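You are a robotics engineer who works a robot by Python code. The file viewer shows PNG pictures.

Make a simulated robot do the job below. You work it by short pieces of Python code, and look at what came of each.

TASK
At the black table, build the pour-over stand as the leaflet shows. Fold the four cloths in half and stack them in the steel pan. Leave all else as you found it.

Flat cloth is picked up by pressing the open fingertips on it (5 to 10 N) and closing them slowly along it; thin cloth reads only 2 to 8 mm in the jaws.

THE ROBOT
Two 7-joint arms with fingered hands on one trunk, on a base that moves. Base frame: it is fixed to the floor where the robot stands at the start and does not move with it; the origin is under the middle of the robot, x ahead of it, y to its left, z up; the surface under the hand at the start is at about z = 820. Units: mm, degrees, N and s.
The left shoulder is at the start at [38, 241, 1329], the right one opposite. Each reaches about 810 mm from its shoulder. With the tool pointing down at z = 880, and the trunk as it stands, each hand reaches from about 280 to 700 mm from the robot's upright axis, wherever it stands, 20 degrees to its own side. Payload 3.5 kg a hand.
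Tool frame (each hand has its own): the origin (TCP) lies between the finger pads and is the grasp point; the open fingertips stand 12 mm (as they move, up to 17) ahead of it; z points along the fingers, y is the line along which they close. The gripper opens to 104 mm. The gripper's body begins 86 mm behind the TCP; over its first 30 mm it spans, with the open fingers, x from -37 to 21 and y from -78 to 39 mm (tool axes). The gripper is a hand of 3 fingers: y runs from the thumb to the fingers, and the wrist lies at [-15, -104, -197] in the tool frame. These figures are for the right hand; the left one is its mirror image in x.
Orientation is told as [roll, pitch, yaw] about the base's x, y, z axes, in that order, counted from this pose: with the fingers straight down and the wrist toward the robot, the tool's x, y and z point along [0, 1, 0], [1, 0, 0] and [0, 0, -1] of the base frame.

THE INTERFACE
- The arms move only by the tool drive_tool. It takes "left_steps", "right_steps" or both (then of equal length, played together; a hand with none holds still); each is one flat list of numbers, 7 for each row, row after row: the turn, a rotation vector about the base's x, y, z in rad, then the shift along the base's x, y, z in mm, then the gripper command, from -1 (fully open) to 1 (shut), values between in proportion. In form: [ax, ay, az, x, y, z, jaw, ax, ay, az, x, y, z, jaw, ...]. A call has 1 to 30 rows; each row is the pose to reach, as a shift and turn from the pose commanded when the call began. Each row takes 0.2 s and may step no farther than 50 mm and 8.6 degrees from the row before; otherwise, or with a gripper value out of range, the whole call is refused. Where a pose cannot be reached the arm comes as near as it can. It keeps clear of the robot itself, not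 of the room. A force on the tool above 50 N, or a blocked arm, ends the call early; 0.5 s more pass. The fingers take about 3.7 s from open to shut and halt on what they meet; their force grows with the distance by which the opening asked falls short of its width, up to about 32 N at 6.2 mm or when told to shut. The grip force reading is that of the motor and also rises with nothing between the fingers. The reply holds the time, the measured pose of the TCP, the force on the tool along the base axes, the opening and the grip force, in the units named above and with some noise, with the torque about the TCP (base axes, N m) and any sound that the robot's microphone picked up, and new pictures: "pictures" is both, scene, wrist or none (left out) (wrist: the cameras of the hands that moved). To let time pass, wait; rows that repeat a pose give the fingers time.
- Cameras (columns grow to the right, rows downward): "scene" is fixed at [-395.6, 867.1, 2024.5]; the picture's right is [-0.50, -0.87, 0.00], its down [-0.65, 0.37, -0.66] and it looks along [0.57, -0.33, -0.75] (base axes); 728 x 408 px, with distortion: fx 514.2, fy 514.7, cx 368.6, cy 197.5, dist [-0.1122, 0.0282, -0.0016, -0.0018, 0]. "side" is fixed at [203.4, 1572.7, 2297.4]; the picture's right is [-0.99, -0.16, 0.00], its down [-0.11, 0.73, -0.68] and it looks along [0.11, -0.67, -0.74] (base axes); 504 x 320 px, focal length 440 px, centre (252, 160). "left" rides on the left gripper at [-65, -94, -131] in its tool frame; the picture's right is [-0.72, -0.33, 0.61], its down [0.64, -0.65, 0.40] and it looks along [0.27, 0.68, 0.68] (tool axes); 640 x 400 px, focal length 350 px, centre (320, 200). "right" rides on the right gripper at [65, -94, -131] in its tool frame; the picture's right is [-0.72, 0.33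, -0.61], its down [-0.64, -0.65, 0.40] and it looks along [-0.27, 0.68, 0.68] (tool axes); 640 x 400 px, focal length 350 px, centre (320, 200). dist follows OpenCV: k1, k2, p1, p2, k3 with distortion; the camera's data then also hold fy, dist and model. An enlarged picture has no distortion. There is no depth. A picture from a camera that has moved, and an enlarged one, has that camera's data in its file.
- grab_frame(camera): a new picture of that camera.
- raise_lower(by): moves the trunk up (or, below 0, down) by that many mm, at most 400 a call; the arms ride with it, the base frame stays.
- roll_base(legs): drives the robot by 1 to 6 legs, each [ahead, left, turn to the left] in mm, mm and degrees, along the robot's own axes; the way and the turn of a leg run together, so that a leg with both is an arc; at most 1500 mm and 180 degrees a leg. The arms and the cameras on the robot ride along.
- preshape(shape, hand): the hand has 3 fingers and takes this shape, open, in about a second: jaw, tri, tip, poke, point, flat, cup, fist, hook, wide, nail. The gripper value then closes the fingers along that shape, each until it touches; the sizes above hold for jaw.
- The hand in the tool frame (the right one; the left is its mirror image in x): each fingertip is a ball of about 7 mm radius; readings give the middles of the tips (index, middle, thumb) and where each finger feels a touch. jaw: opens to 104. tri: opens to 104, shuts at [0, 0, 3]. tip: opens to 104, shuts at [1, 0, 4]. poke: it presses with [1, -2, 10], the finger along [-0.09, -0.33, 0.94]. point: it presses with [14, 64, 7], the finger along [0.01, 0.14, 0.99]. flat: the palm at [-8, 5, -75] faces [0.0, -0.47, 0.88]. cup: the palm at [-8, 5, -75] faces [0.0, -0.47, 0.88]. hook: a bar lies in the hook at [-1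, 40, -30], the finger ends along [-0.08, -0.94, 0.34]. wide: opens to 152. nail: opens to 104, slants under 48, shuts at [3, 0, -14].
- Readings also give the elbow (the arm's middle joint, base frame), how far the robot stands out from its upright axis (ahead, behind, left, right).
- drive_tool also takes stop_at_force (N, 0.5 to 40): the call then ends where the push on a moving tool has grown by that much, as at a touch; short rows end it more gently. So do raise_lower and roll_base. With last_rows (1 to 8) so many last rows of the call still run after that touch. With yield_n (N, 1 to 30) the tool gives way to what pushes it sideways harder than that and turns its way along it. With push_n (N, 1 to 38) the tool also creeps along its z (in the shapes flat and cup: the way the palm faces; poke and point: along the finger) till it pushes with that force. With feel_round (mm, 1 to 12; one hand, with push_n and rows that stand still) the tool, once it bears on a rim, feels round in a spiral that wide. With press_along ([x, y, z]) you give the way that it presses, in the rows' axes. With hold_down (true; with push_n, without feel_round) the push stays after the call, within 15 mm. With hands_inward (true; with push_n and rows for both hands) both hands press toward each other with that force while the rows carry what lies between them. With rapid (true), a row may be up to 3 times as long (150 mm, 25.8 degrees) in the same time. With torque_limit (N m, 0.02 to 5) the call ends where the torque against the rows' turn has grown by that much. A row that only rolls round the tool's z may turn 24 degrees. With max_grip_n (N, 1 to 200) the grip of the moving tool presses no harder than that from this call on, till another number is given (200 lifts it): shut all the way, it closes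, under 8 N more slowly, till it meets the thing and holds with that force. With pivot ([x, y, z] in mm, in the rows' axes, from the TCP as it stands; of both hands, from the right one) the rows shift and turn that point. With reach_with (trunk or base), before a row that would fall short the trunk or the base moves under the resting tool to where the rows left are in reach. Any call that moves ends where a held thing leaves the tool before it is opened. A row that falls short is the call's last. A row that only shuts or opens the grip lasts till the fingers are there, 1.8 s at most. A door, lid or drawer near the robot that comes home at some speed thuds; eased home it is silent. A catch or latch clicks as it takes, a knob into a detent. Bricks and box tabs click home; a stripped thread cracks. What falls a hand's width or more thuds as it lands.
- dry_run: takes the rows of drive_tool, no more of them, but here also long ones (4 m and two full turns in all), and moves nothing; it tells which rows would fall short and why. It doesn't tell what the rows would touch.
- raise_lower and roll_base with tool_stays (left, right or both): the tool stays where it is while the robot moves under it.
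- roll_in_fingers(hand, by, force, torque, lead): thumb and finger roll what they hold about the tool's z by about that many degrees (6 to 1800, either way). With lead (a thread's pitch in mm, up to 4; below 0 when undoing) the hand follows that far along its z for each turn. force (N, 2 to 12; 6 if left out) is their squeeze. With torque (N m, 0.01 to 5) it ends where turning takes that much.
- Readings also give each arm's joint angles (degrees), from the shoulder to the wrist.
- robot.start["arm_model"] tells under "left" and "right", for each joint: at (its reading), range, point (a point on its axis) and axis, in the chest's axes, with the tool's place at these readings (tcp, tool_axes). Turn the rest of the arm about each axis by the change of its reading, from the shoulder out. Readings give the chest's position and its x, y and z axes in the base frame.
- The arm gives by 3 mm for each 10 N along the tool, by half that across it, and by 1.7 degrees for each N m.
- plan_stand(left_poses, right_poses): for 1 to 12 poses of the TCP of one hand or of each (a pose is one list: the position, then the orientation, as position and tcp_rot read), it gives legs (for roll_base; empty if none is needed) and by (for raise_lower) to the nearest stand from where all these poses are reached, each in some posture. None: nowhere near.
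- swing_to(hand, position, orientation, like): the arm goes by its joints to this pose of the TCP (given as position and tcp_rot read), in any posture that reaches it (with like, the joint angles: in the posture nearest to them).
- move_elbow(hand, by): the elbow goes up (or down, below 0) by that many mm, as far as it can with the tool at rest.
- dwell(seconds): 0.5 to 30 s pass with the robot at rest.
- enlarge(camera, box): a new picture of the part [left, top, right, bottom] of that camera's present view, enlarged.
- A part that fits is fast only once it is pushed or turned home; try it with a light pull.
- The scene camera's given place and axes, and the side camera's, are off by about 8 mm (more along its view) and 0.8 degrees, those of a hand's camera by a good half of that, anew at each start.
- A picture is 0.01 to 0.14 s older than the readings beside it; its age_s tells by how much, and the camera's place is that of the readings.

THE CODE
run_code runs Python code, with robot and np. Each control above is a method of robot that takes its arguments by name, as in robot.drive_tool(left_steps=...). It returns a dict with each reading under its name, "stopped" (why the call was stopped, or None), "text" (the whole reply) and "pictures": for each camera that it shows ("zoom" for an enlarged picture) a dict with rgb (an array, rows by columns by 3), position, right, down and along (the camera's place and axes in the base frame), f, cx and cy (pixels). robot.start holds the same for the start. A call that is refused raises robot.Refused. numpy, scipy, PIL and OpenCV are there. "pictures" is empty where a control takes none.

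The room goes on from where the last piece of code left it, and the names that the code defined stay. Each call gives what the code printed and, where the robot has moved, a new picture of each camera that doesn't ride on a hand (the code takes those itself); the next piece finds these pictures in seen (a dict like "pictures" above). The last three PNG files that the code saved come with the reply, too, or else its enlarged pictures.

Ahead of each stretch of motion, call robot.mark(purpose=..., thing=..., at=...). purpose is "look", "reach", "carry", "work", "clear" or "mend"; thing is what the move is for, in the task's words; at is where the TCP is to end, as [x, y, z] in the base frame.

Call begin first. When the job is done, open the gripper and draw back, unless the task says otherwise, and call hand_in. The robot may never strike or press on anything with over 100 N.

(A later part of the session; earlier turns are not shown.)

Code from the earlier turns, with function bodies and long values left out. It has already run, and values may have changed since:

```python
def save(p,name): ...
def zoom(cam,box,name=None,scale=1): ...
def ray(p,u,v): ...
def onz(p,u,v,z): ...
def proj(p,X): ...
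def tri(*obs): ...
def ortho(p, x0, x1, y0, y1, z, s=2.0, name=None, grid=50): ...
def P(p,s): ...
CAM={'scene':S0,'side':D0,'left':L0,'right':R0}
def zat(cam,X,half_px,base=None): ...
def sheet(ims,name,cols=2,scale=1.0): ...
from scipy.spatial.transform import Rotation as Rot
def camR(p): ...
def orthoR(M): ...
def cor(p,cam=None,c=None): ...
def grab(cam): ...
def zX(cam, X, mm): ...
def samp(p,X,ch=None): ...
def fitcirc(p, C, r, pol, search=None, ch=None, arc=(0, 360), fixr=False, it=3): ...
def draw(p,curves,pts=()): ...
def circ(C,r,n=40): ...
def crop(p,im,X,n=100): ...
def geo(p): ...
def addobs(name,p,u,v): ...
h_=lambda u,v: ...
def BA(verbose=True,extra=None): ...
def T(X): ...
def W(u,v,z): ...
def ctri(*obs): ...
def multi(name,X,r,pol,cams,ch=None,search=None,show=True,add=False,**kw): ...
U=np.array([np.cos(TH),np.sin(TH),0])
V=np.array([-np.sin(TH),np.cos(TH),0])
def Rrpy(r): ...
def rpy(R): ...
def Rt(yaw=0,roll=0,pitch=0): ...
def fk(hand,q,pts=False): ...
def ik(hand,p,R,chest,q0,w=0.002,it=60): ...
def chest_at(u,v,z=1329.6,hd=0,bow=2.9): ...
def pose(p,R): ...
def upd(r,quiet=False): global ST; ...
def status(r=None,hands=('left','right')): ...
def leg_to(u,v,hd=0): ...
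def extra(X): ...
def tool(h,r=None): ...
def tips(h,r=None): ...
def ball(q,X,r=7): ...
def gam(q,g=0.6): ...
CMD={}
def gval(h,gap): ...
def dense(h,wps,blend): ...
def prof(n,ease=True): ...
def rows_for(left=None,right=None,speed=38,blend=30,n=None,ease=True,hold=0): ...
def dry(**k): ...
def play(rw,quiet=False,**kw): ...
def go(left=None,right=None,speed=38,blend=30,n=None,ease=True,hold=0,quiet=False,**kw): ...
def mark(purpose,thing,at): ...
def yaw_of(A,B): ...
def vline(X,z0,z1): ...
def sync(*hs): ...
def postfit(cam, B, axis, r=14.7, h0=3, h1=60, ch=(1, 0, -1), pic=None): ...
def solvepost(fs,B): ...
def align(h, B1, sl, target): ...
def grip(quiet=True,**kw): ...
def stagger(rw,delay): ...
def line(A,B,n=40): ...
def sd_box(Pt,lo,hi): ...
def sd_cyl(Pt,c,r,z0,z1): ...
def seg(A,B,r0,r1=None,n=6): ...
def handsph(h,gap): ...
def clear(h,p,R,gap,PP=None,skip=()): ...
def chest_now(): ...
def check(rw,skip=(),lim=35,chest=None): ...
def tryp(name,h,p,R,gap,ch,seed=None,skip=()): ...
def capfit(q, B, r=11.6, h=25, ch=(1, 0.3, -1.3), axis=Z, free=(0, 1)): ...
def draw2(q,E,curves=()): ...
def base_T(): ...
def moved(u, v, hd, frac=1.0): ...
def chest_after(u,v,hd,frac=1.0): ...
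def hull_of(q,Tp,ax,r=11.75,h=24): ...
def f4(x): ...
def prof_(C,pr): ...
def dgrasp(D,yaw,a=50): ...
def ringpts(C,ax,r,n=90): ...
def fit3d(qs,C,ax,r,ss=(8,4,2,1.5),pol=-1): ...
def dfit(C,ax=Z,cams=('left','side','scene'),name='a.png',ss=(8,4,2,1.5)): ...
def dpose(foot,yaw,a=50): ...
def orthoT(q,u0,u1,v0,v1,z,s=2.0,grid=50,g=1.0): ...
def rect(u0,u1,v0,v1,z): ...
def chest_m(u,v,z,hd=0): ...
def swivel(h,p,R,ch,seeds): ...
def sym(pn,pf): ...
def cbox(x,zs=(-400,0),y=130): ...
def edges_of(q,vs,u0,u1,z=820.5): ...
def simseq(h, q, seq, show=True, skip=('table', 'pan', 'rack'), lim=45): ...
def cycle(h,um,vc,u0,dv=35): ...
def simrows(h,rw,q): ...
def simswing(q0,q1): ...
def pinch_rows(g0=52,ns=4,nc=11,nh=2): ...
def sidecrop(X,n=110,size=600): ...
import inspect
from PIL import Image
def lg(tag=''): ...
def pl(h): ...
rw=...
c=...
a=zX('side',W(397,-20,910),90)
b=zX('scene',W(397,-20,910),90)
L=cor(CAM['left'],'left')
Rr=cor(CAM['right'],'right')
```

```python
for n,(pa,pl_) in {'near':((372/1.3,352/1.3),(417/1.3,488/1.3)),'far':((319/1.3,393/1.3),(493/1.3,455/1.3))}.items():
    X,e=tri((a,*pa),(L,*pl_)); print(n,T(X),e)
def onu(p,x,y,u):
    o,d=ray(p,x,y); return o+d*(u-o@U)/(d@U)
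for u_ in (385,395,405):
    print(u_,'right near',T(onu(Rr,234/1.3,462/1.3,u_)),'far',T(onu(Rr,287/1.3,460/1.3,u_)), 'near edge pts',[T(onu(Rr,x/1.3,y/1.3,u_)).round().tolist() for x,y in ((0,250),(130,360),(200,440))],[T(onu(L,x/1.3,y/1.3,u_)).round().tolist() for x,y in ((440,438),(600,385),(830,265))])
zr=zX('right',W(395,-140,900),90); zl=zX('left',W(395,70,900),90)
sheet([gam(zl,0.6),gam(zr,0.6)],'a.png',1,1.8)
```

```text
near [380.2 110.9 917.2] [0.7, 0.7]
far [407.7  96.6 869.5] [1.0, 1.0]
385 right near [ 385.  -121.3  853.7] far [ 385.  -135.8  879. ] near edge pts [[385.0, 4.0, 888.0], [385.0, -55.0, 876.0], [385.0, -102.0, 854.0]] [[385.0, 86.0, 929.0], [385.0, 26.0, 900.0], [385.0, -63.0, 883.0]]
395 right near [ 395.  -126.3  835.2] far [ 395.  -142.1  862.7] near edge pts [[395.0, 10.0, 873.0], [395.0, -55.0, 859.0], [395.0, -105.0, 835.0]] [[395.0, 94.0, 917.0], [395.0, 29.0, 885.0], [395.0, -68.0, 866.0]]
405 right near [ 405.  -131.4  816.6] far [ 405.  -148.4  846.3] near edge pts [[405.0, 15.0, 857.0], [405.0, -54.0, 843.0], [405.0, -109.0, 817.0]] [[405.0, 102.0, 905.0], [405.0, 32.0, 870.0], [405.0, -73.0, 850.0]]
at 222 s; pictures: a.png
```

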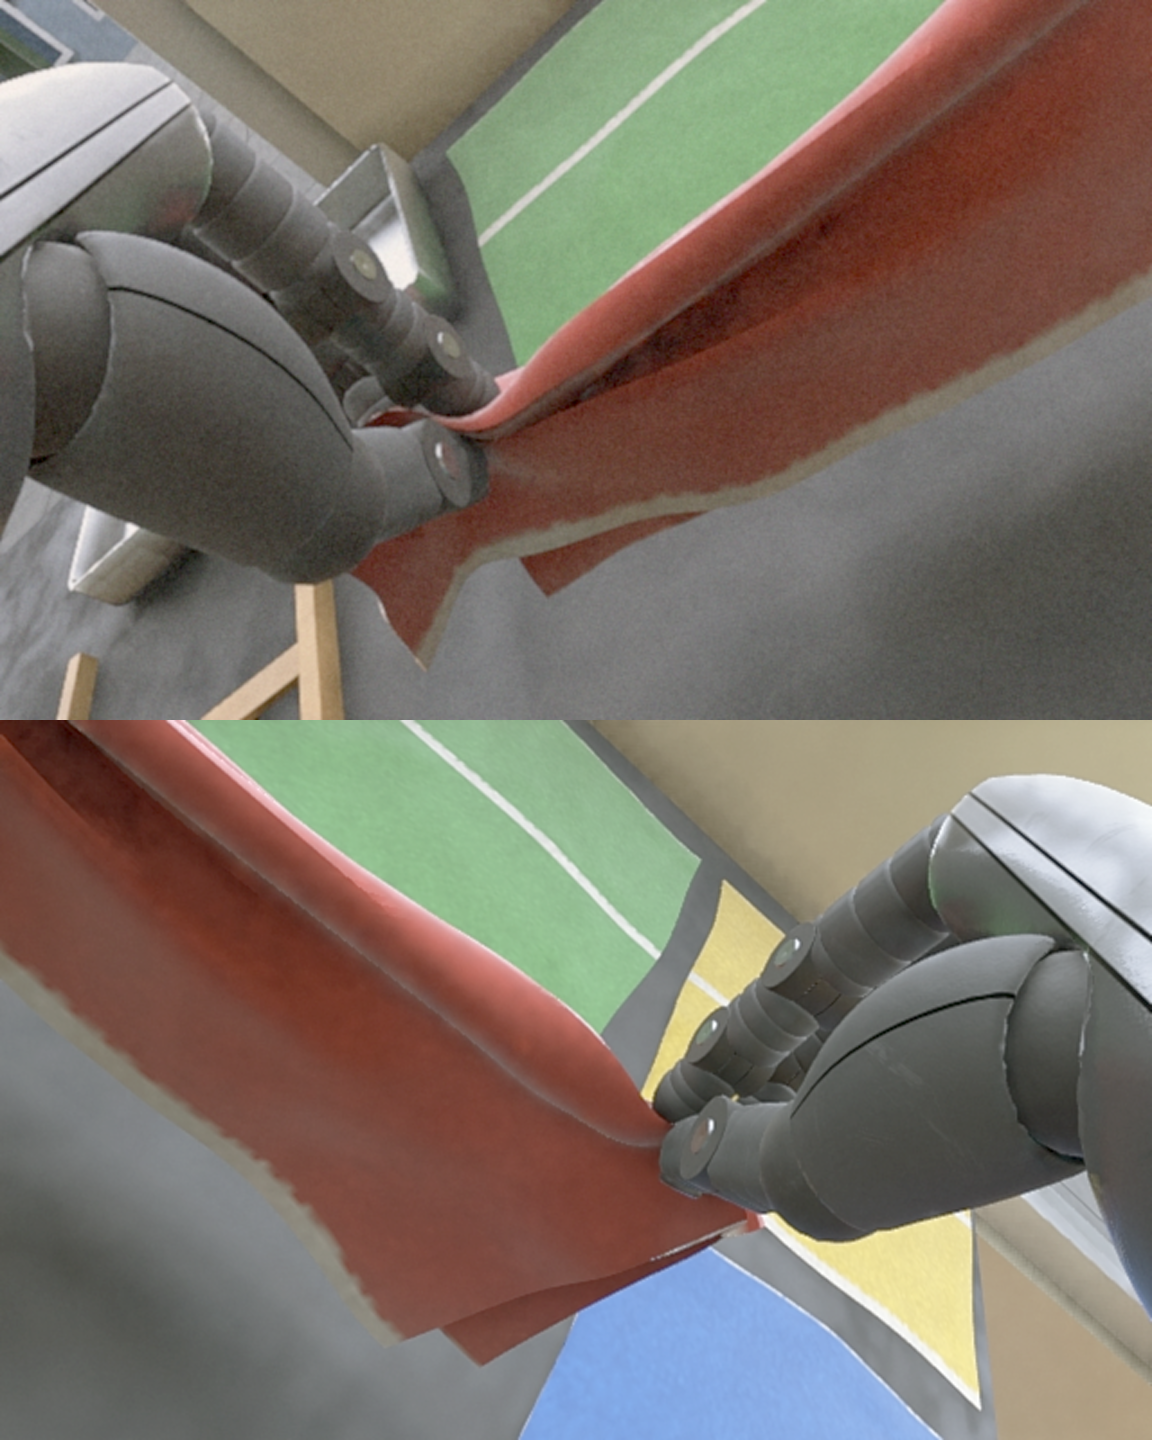

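```python
mark('mend','red cloth',W(372,60,878))
rw=rows_for(left=[(W(405,60,918),Rt(0,0,0),0),(W(372,60,878),Rt(0,0,0),0)],right=[(W(405,-125,925),Rt(0,0,0),0),(W(385,-123,900),Rt(0,0,0),0)],speed=12,blend=10)
check(rw,lim=60)
play(rw)
for c in ('scene','side','left','right'): grab(c)
a=zX('side',W(385,20,850),80); b=zX('scene',W(397,20,850),90)
sheet([a,b,gam(CAM['left'],0.7),gam(CAM['right'],0.7)],'a.png',2,1.3)
```

```text
check left 13 rows, ik err 0 {'table': (46, 12), 'dripR': (47, 12)} elbow [ 194.   339.1 1132.2] q [ 70.  26. -94. 103.  26. -77.  87.]
check right 13 rows, ik err 0 {} elbow [ 142.9 -380.6 1073.3] q [ 50.  31. -65. 107.  20. -82.  65.]
t=225.4 stopped: None base [-109.8, -28.9, 11.4] chest [-76.7, -22.7, 1257.5]
  left T [371.7  59.7 877.5] rpy [0.1 0.1 0.5] F [ 0.3 -0.5  0.4] gap 0.0 gf 20.1 elb [ 193.9  337.5 1130. ] q [ 69.  25. -94. 103.  26. -77.  87.]
  right T [ 384.5 -123.2  900.3] rpy [-0.1 -0.1 -0.1] F [-0.2 -0.1  0. ] gap 0.0 gf 25.1 elb [ 141.3 -380.  1070. ] q [ 50.  31. -64. 108.  20. -83.  64.]
  ! left joints allow a turn about the tool's z of: [60.0, -50.0] | right joints allow a turn about the tool's z of: [50.0, -170.0]
at 226 s; pictures: scene, side, a.png
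```

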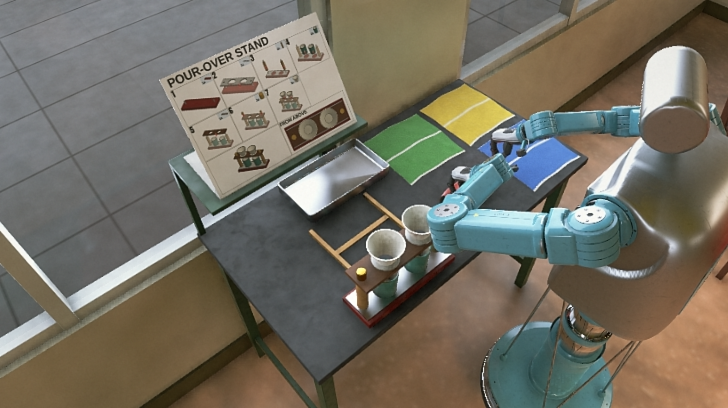

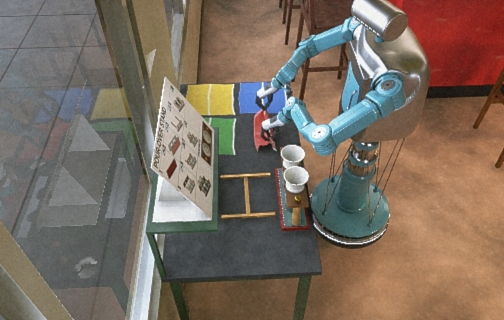

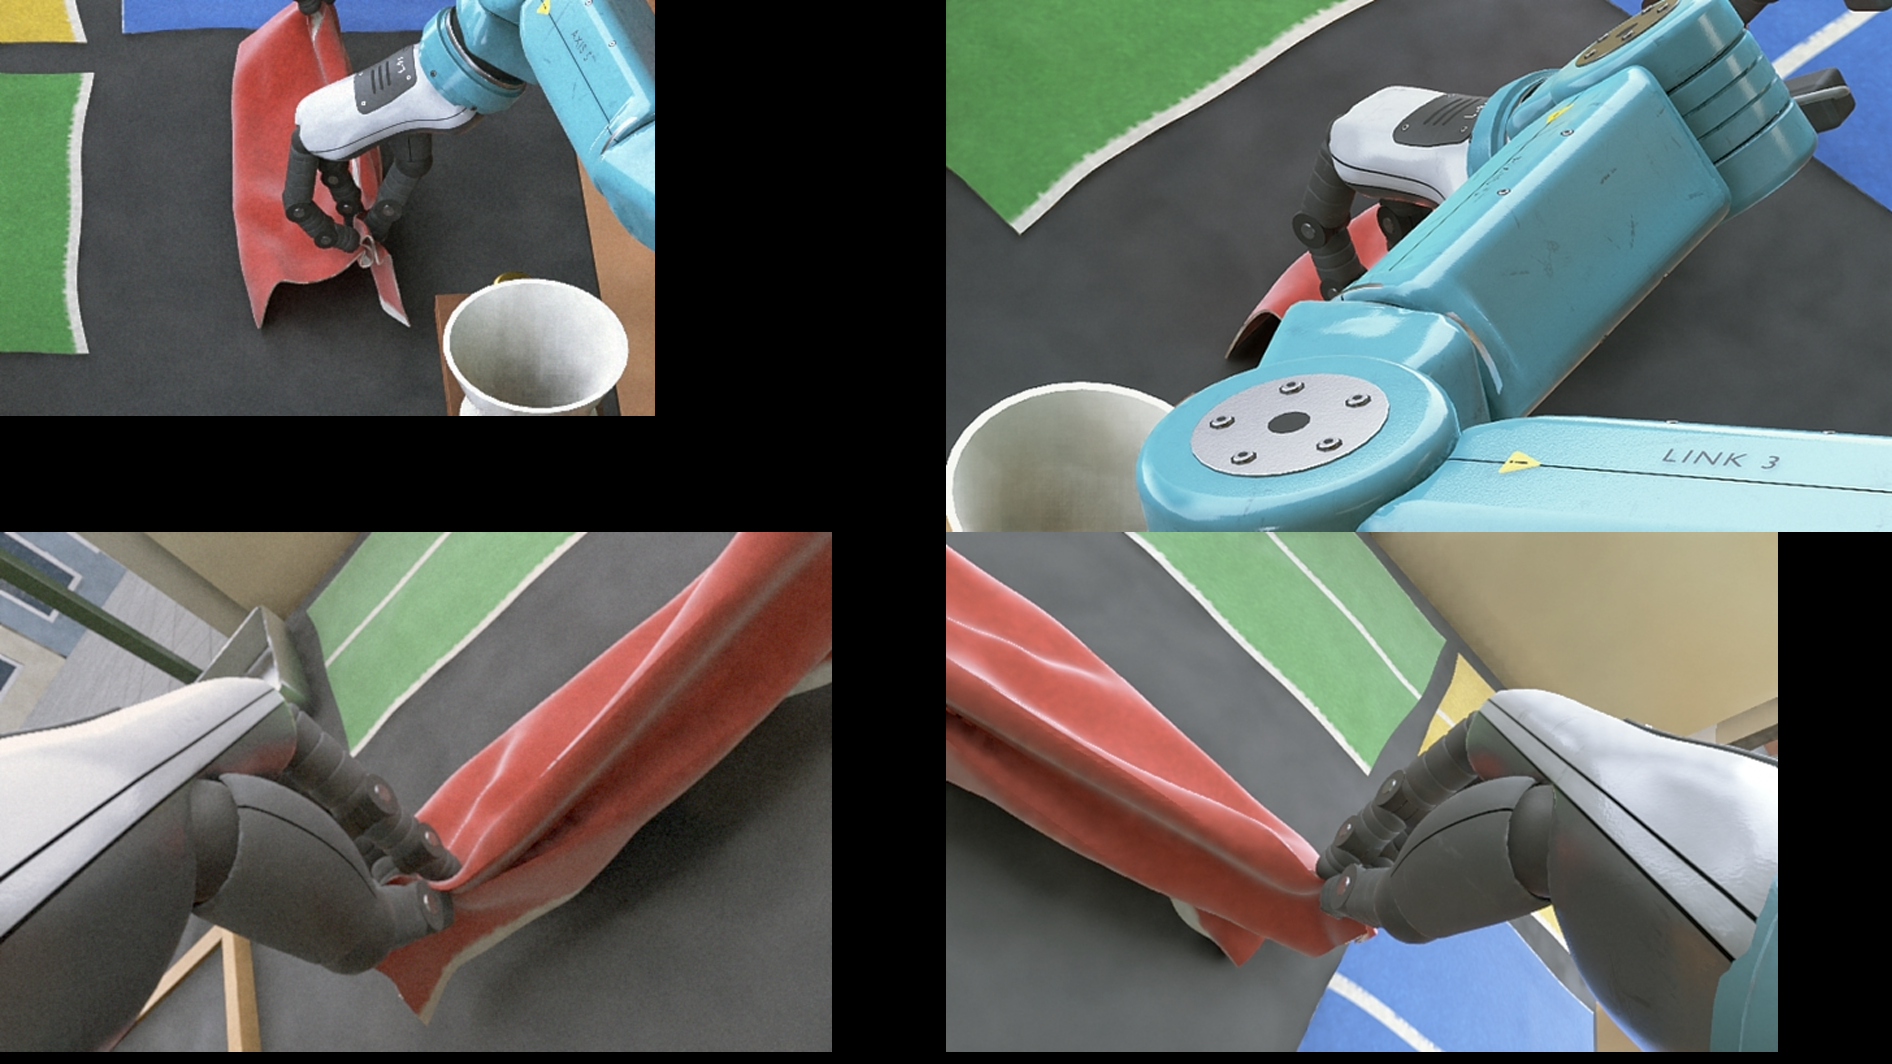

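```python
mark('mend','red cloth',W(392,58,836))
rw=rows_for(left=[(W(385,59,855),Rt(0,0,-1),0),(W(392,58,837),Rt(0,0,-1.5),0)],right=[(W(397,-122,888),Rt(0,0,0),0),(W(402,-121,875),Rt(0,0,0),0)],speed=10,blend=10)
check(rw,lim=60)
play(rw)
for c in ('scene','side','left','right'): grab(c)
a=zX('side',W(385,20,850),80); b=zX('side',W(392,70,830),45)
sheet([a,b,gam(CAM['left'],0.7),gam(CAM['right'],0.7)],'a.png',2,1.3)
```

```text
check left 7 rows, ik err 0 {'table': (5, 6), 'stand': (52, 6), 'pins': (47, 6), 'dripR': (30, 6)} elbow [ 189.9  324.5 1112.7] q [ 66.  23. -96.  93.  22. -70.  87.]
check right 7 rows, ik err 0 {'table': (43, 6)} elbow [ 143.1 -369.4 1064.9] q [ 49.  29. -65. 100.  19. -77.  63.]
t=227.6 stopped: None base [-109.8, -28.9, 11.4] chest [-76.8, -22.7, 1258.0]
  left T [392.3  57.5 837.5] rpy [ 0.5 -1.4  0.5] F [ 0.6 -0.6  1.9] gap 0.0 gf 20.0 elb [ 191.8  321.6 1114. ] q [ 66.  22. -96.  93.  22. -70.  88.]
  right T [ 401.6 -120.9  875.5] rpy [-0.1 -0.1 -0.1] F [ 0.5 -0.3  0.6] gap 0.0 gf 25.4 elb [ 144.2 -370.4 1068. ] q [ 50.  29. -66. 101.  19. -77.  64.]
  ! left joints allow a turn about the tool's z of: [50.0, -40.0] | right joints allow a turn about the tool's z of: [120.0, -140.0]
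at 228 s; pictures: scene, side, a.png
```

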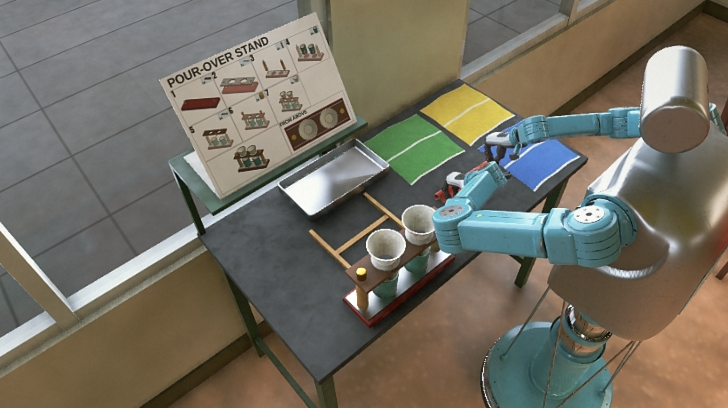

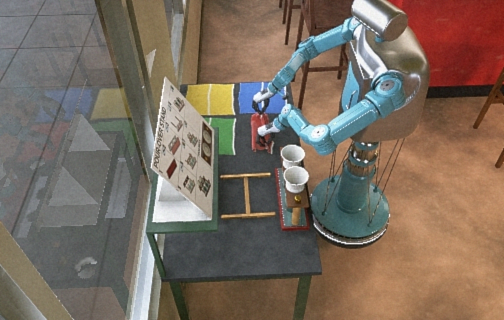

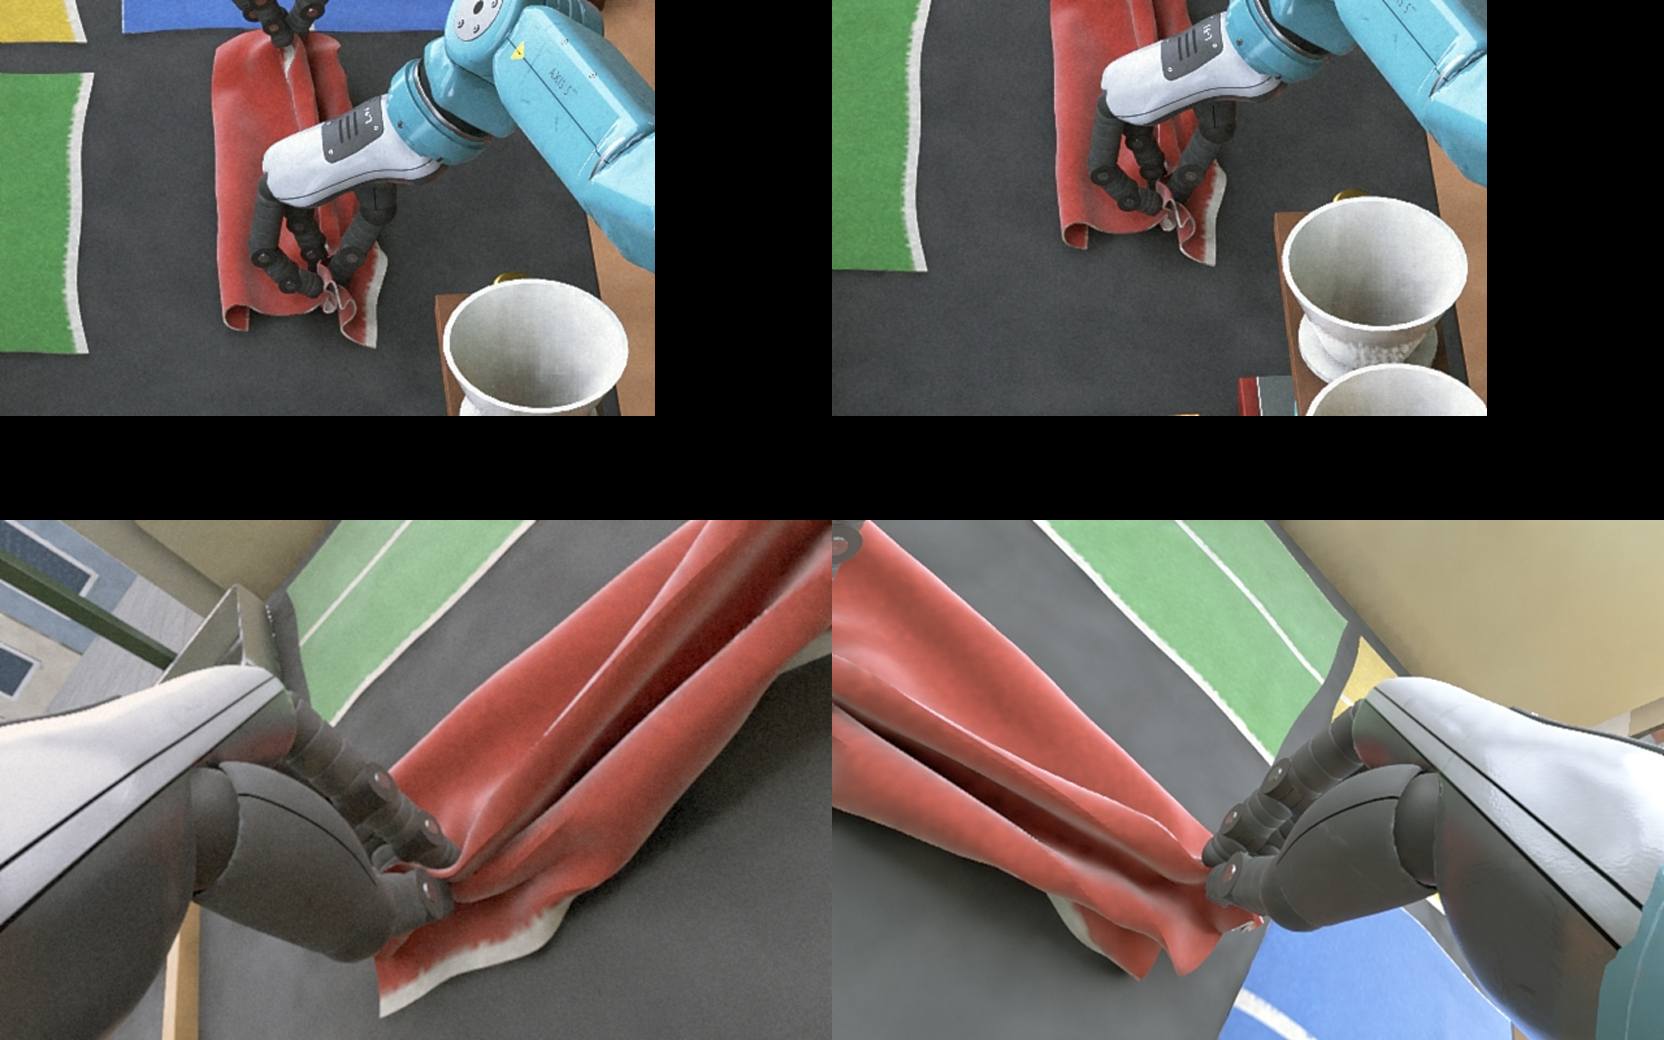

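```python
mark('mend','red cloth',W(352,55,833))
rw=rows_for(right=[(W(378,-106,864),Rt(0,0,0),0)],speed=12); check(rw,lim=60); play(rw,quiet=True)
n=16
rows=[[0,0,0,0,0,0,1.0]]*3+[[0,0,0,*(-40*U*(i/n)-3*V*(i/n)),gval('left',min(92,8+92*i/n))] for i in range(1,n+1)]
rows=np.array(rows+[rows[-1]])
check({'left':rows},lim=60)
r=play({'left':rows},push_n=5); pl('left')
for c in ('scene','side','left','right'): grab(c)
a=zX('side',W(365,20,850),80); b=zX('side',W(362,70,830),50)
sheet([a,b,gam(CAM['left'],0.7),gam(CAM['right'],0.7)],'a.png',2,1.3)
```

```text
check right 4 rows, ik err 0 {'table': (32, 3)} elbow [ 137.3 -365.6 1057.2] q [ 47.  28. -68. 103.  15. -79.  67.]
check left 20 rows, ik err 0 {'table': (4, 15), 'stand': (53, 5), 'pins': (48, 2), 'dripR': (31, 2)} elbow [ 182.8  333.  1106.9] q [ 64.  24. -97. 102.  18. -75.  92.]
t=233.0 stopped: None base [-109.8, -28.9, 11.4] chest [-76.8, -22.6, 1258.0]
  left T [352.   55.1 835. ] rpy [ 0.5 -1.5  0.5] F [ 0.2 -0.2  0.4] gap 93.2 gf 0.1 elb [ 181.4  330.9 1103. ] q [ 64.  24. -97. 101.  18. -76.  92.]
  ! left joints allow a turn about the tool's z of: [60.0, -30.0]
left gap 93.2 gf 0.1 tips [[-6.5, 52.2, 3.7], [11.3, 53.4, 4.3], [0.1, -54.5, 3.5]] world [[404.353813643485, 49.08022149632656, 832.6111423922844], [405.409623649371, 66.89467153133455, 832.1980622769617], [297.63011817624437, 54.7471125422846, 830.0755612579271]] F [ 0.2 -0.2  0.4] tq [43.1 62.8 30. ]
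at 233 s; pictures: scene, side, a.png
```

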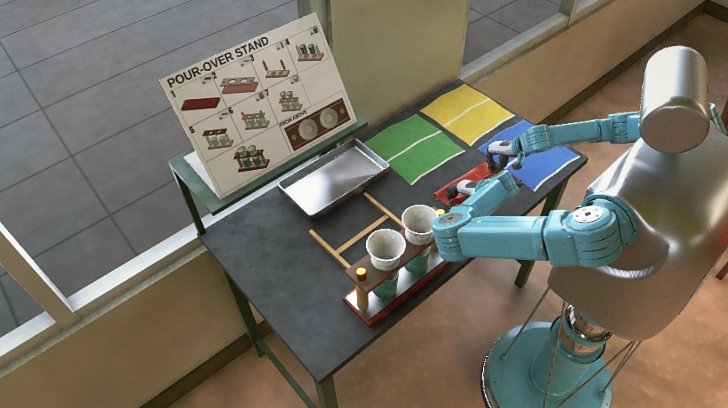

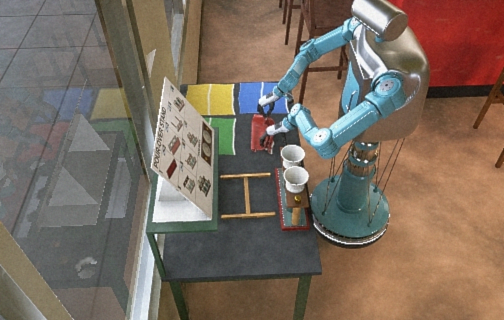

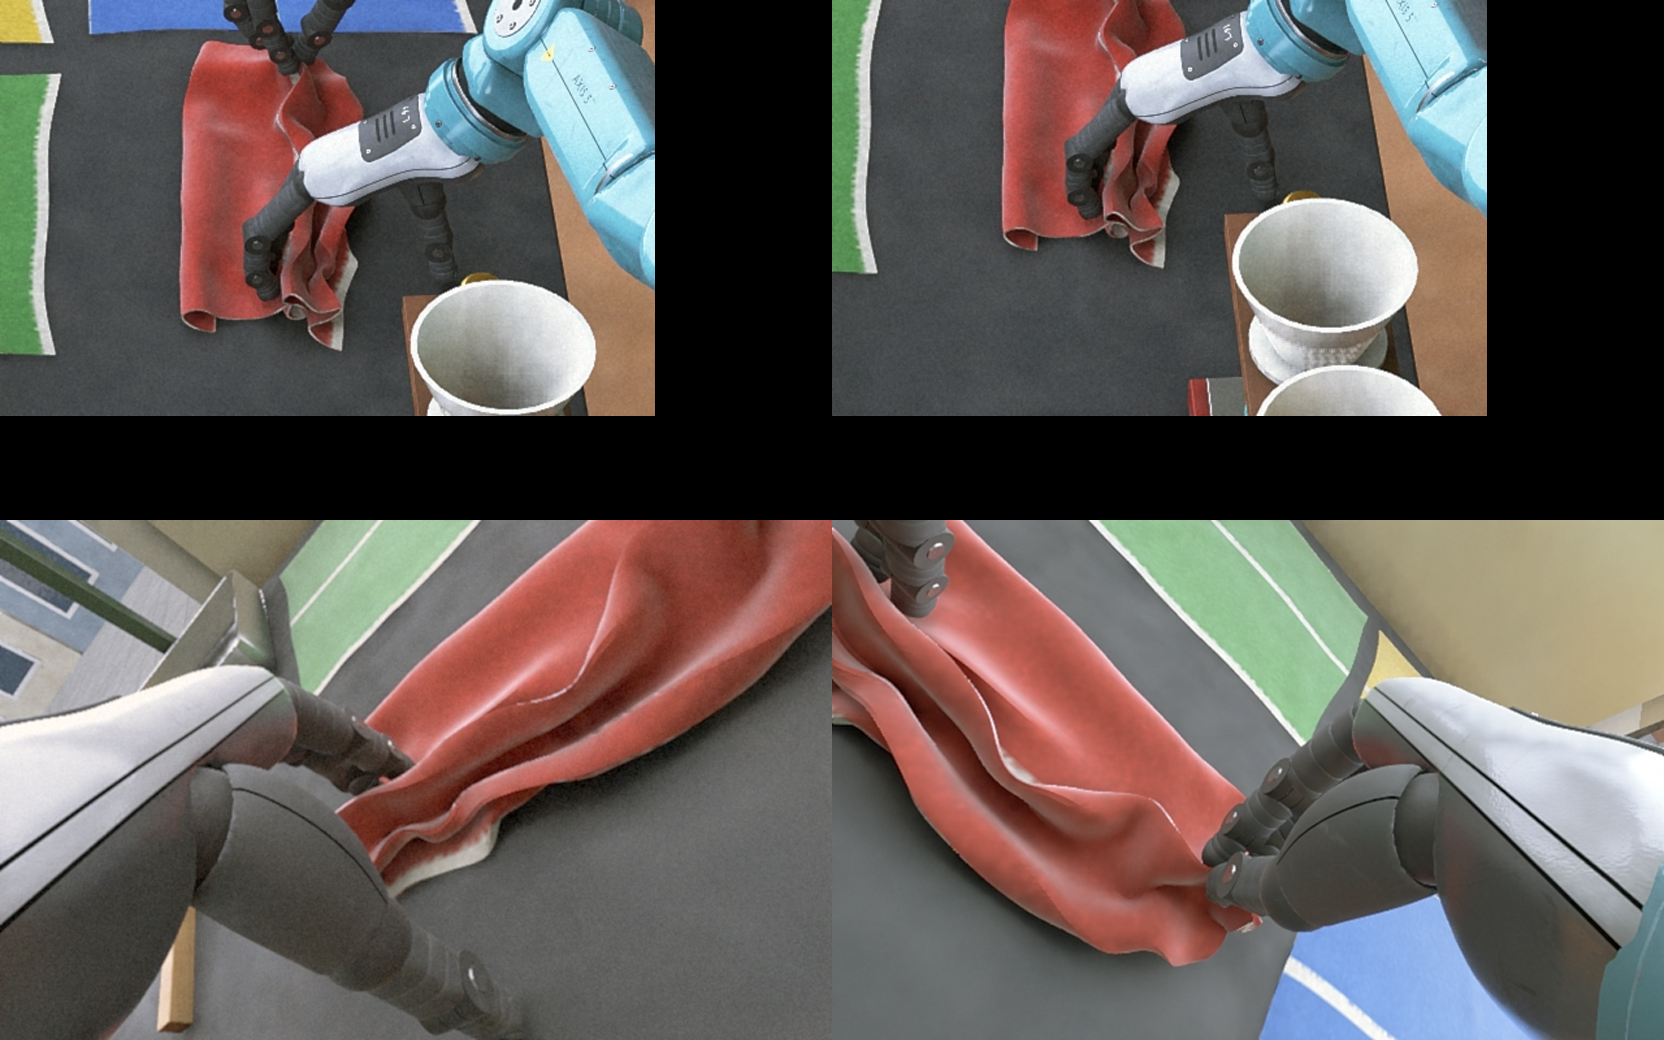

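```python
a=zX('side',W(390,80,830),25); b=zX('scene',W(390,80,830),25)
c=zX('left',W(375,55,830),40); d=zX('right',W(385,10,835),45)
print(a['rgb'].shape,a['f'])
Image.fromarray(a['rgb'][60:260,130:390]).resize((1300,1000),Image.BICUBIC).save('a.png')
sheet([b,gam(c,0.8),gam(d,0.8)],'b.png',2,1.3)
```

```text
(320, 504, 3) 2637.6
at 233 s; pictures: a.png, b.png
```

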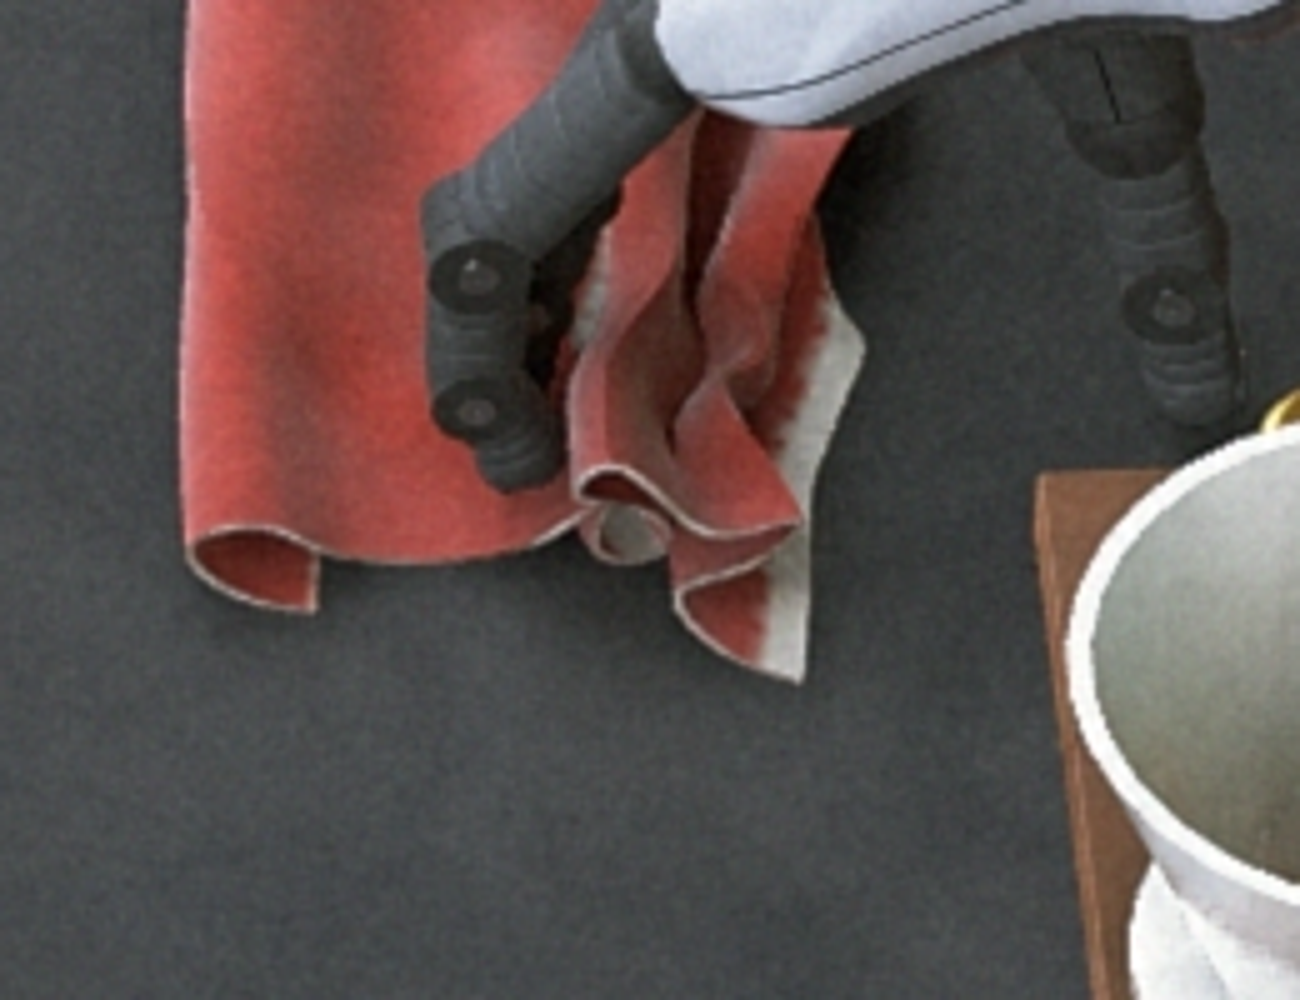

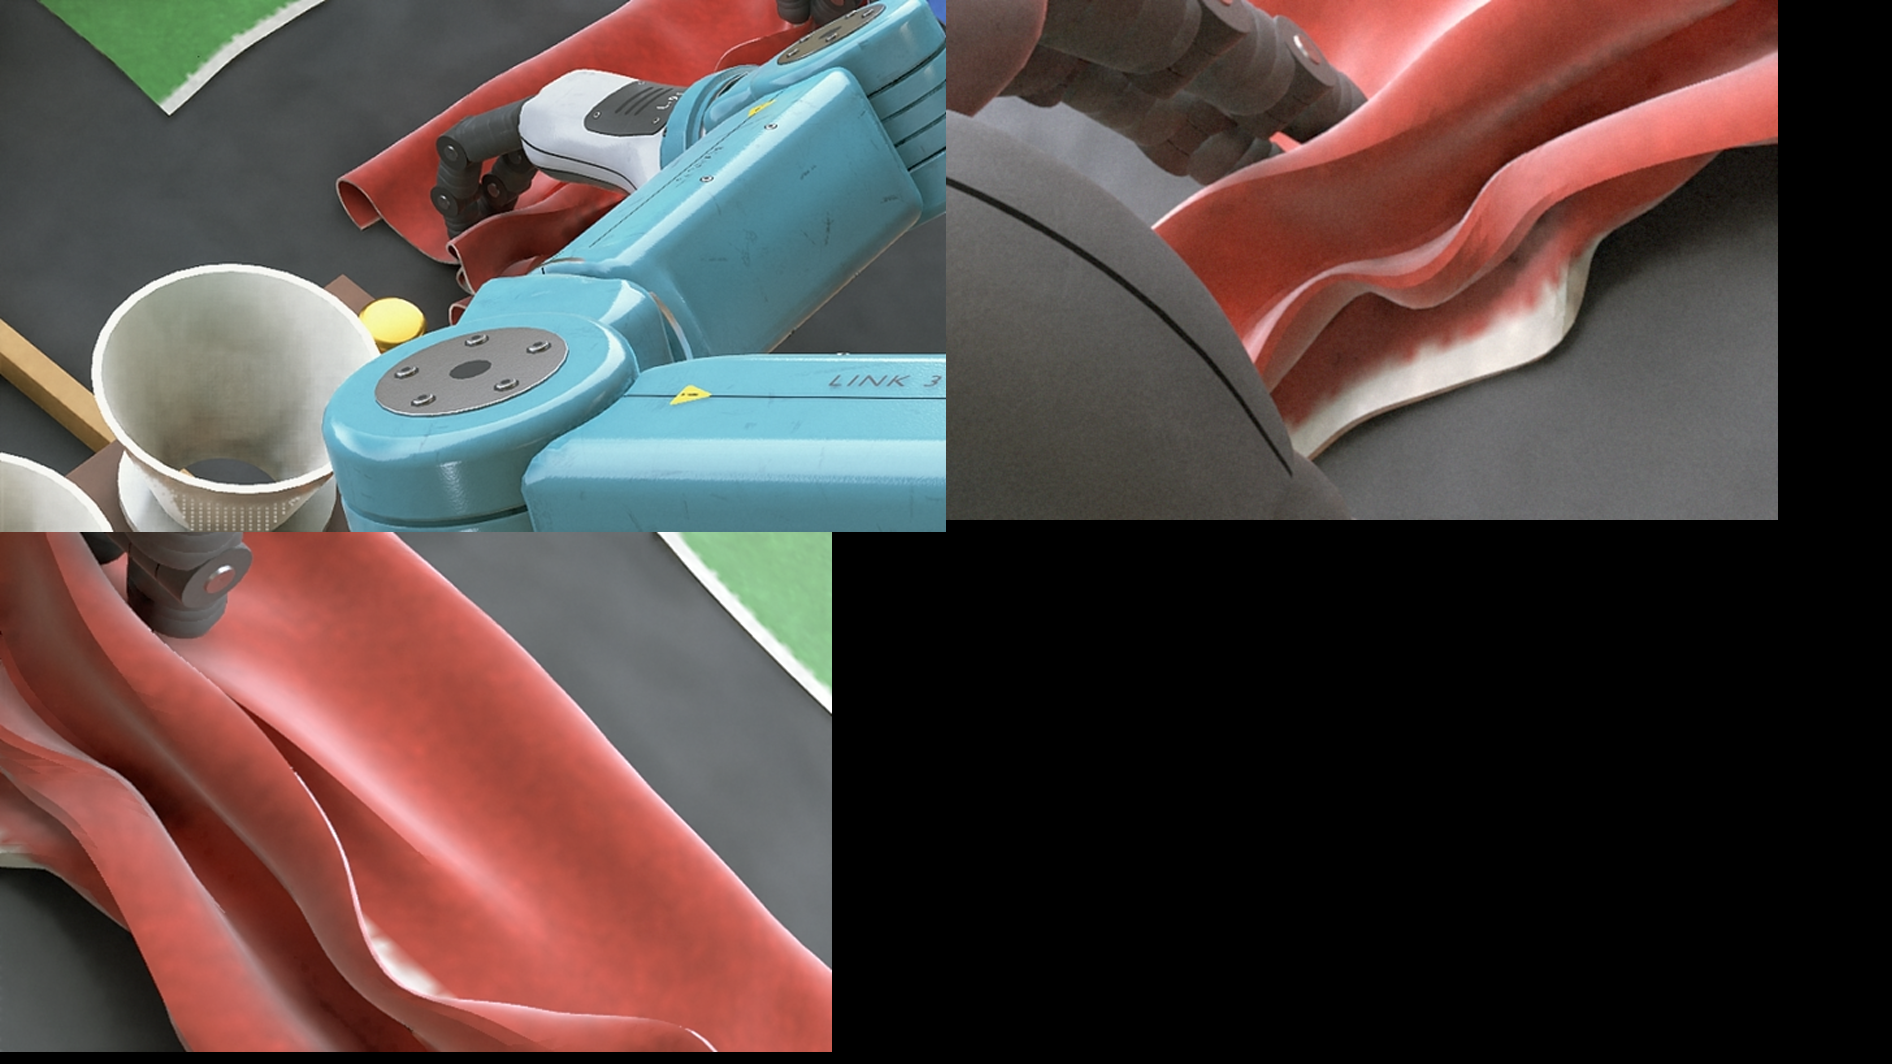

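```python
def sp(x,y,z): return T(onz(a,130+x/5,60+y/5,z)).round(1)
for n,x,y,z in [('corner',800,680,821),('hem',862,345,822),('valley e',690,525,832),('valley',675,440,828),('valley',700,330,828),('valley',700,200,828),('tall',590,400,848),('tall',660,260,850),('sec',715,370,843),('sec',740,250,845),('sec e',800,520,840),('finger',520,455,832),('thumb',1190,385,830),('farfold',190,555,828),('loop',625,562,821)]:
    print(n,sp(x,y,z))
print(T(tips('left')[1]),T(tips('left')[2]))
```

```text
corner [362.6 111.1 821. ]
hem [347.6  39.7 822. ]
valley e [378.3  87.7 832. ]
valley [379.   65.3 828. ]
valley [373.5  41.2 828. ]
valley [371.5  12.  828. ]
tall [393.4  75.6 848. ]
tall [380.7  47.5 850. ]
sec [373.2  65.  843. ]
sec [367.6  40.8 845. ]
sec e [362.   95.1 840. ]
finger [403.7  71.4 832. ]
thumb [297.9  58.7 830. ]
farfold [455.8  86.9 828. ]
loop [387.9  84.6 821. ]
[405.4  66.9 832.2] [297.6  54.7 830.1]
at 233 s; pictures: none, as the robot has not moved
```

```python
mark('mend','red cloth',W(392,59,835))
go(left=[(W(356,56,868),Rt(0,0,-1.5),93)],quiet=True,max_grip_n=30)
rw=rows_for(left=[(W(392,59,868),Rt(0,0,-1.5),17)],n=10); rw['left'][:,6]=gval('left',17); rw['left']=np.r_[rw['left'],rw['left'][-1:]]
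play(rw,quiet=True); pl('left')
go(left=[(W(392.5,59,838),Rt(0,0,-1.5),17)],speed=10,quiet=True); pl('left')
r=play({'left':np.array([[0,0,0,0,0,0,gval('left',17)]]*5)},push_n=6); pl('left')
for c in ('side','left','right'): grab(c)
a=zX('side',W(390,80,830),25); c=zX('left',W(385,55,830),45)
Image.fromarray(a['rgb'][60:260,130:390]).resize((1040,800),Image.BICUBIC).save('a.png')
sheet([gam(c,0.8),gam(CAM['right'],0.8)],'b.png',2,1.3)
```

```text
left gap 17.3 gf 0.1 tips [[-6.0, 14.8, 3.8], [11.5, 14.1, 4.7], [-0.4, -17.0, 1.9]] world [[406.33144573710103, 52.928694151705486, 864.4096808745535], [405.65684377509314, 70.42544594944312, 863.4306054325061], [374.49311860187254, 58.535292272278056, 865.4570503148987]] F [-0.2  0.   0.3] tq [-9.8  2.   0. ]
left gap 17.3 gf 0.0 tips [[-6.0, 14.8, 3.8], [11.5, 14.1, 4.7], [-0.4, -17.0, 1.9]] world [[406.76288082936816, 53.0464386257178, 834.8096808745536], [406.08827886736026, 70.54319042345543, 833.8306054325062], [374.92455369413966, 58.653036746290354, 835.8570503148987]] F [ 0.2 -0.   0.2] tq [19.6 47.1 20. ]
  cmd offset left [ 0.7  0.9 -2.4]
t=239.3 stopped: None base [-109.8, -28.9, 11.4] chest [-77.4, -22.7, 1258.3]
  left T [391.7  57.9 834.1] rpy [-0.3 -1.4  0. ] F [-1.5  0.9  7. ] gap 17.6 gf 0.0 elb [ 186.3  324.8 1107. ] q [ 64.  23. -94.  92.  21. -70.  86.]
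  ! left joints allow a turn about the tool's z of: [50.0, -40.0]
left gap 17.6 gf 0.0 tips [[-6.0, 14.8, 3.8], [11.5, 14.1, 4.7], [0.6, -16.8, 2.9]] world [[406.6196104596293, 51.84351992631829, 830.6941890544576], [405.94404678072044, 69.33856767319996, 829.6857655074948], [375.0078990352332, 58.44814182259958, 830.7873041867804]] F [-1.5  0.9  7. ] tq [  1.9 162.8   0. ]
at 239 s; pictures: scene, side, a.png, b.png
```

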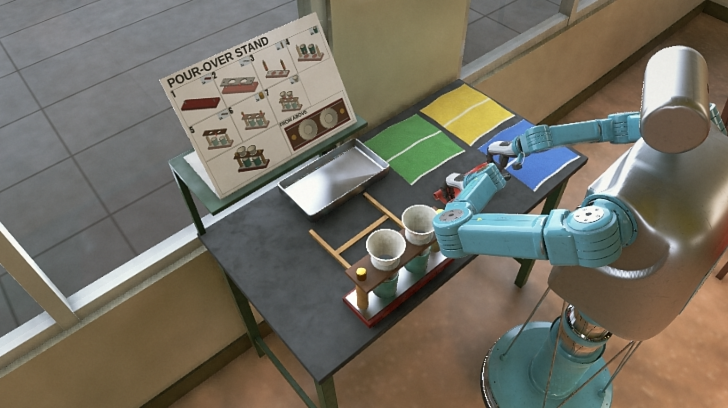

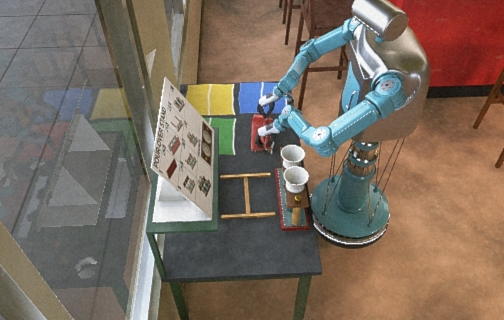

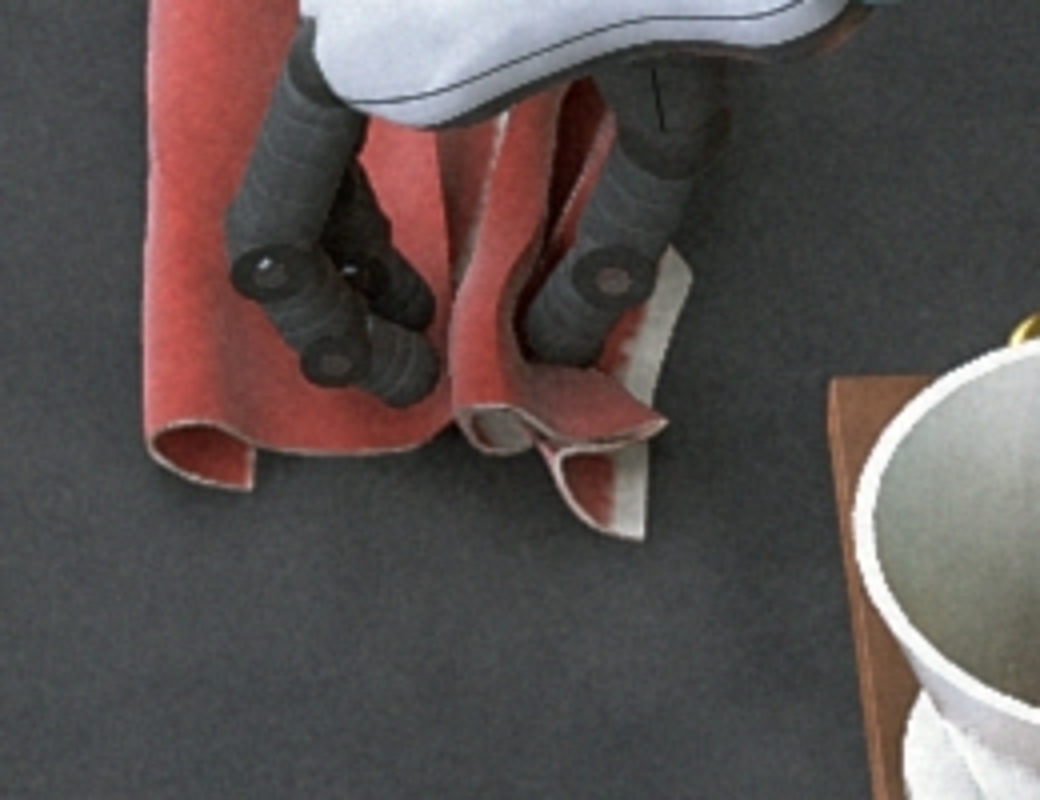

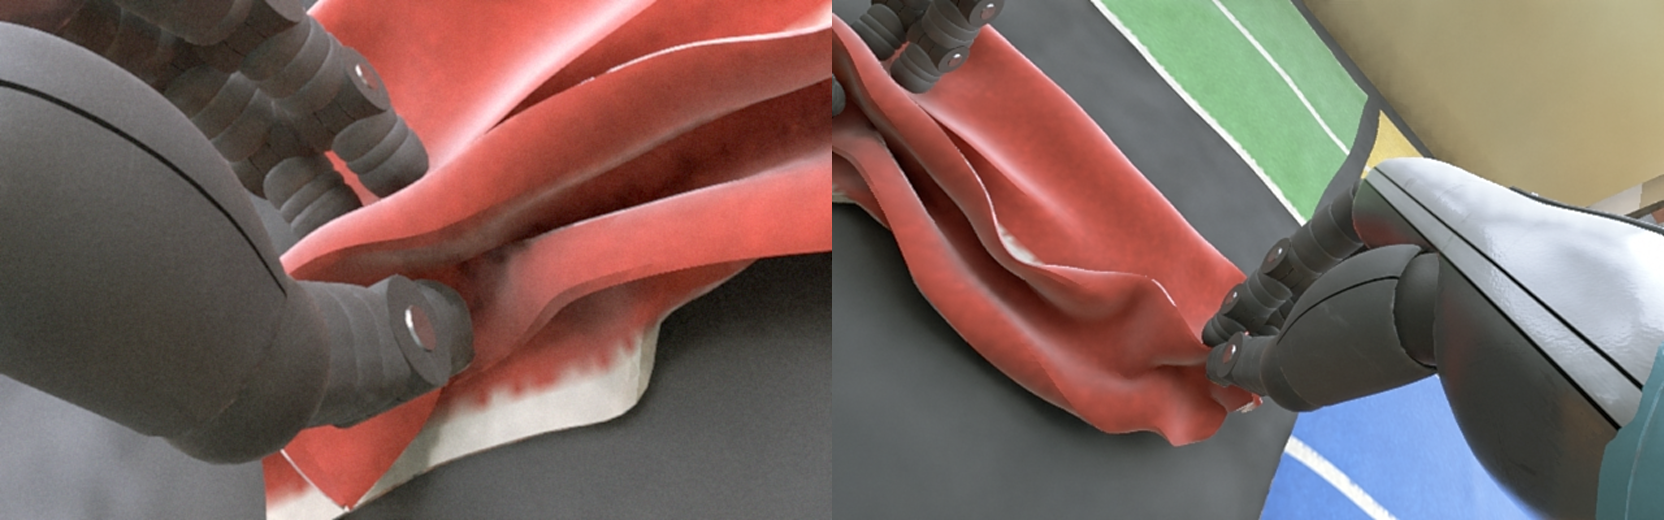

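```python
mark('mend','red cloth',W(366,58,833))
p0,R0=CMD['left']
def rv(pitch): return Rot.from_matrix(Rt(0,0,pitch)@R0.T).as_rotvec()
n=11
rows=[[*rv(p),0,0,0,gval('left',17)] for p in (0,1.5,2.5,2.5)]+[[*rv(2.5-2.0*i/n),*(-26*U*(i/n)),gval('left',17+53*i/n)] for i in range(1,n+1)]
rows=np.array(rows+[rows[-1]])
r=play({'left':rows},push_n=7); pl('left')
for c in ('side','left','right'): grab(c)
a=zX('side',W(380,80,830),25); c=zX('left',W(370,55,825),65)
Image.fromarray(a['rgb'][60:260,130:390]).resize((1040,800),Image.BICUBIC).save('a.png')
sheet([gam(c,0.8),gam(CAM['right'],0.8)],'b.png',2,1.3)
```

```text
cmd offset left [-2.7  0.4 -2.4]
t=243.3 stopped: None base [-109.8, -28.9, 11.4] chest [-76.5, -22.6, 1258.2]
  left T [368.4  58.5 832.2] rpy [ 0.   0.1 -0.1] F [ 2.7 -0.   3.9] gap 40.7 gf 6.0 elb [ 180.4  331.1 1102. ] q [ 63.  24. -94.  97.  20. -73.  87.]
  ! left joints allow a turn about the tool's z of: [60.0, -30.0]
left gap 40.7 gf 6.0 tips [[-5.0, 25.0, 3.3], [10.7, 32.3, 3.5], [-2.1, -16.0, 1.4]] world [[393.39906548249326, 53.50208301671625, 828.8563718170387], [400.7260958356473, 69.18931883582353, 828.6436312245851], [352.40756794661417, 56.47363116605177, 830.8279273861758]] F [ 2.7 -0.   3.9] tq [ 19.6 -54.9  10. ]
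at 244 s; pictures: scene, side, a.png, b.png
```

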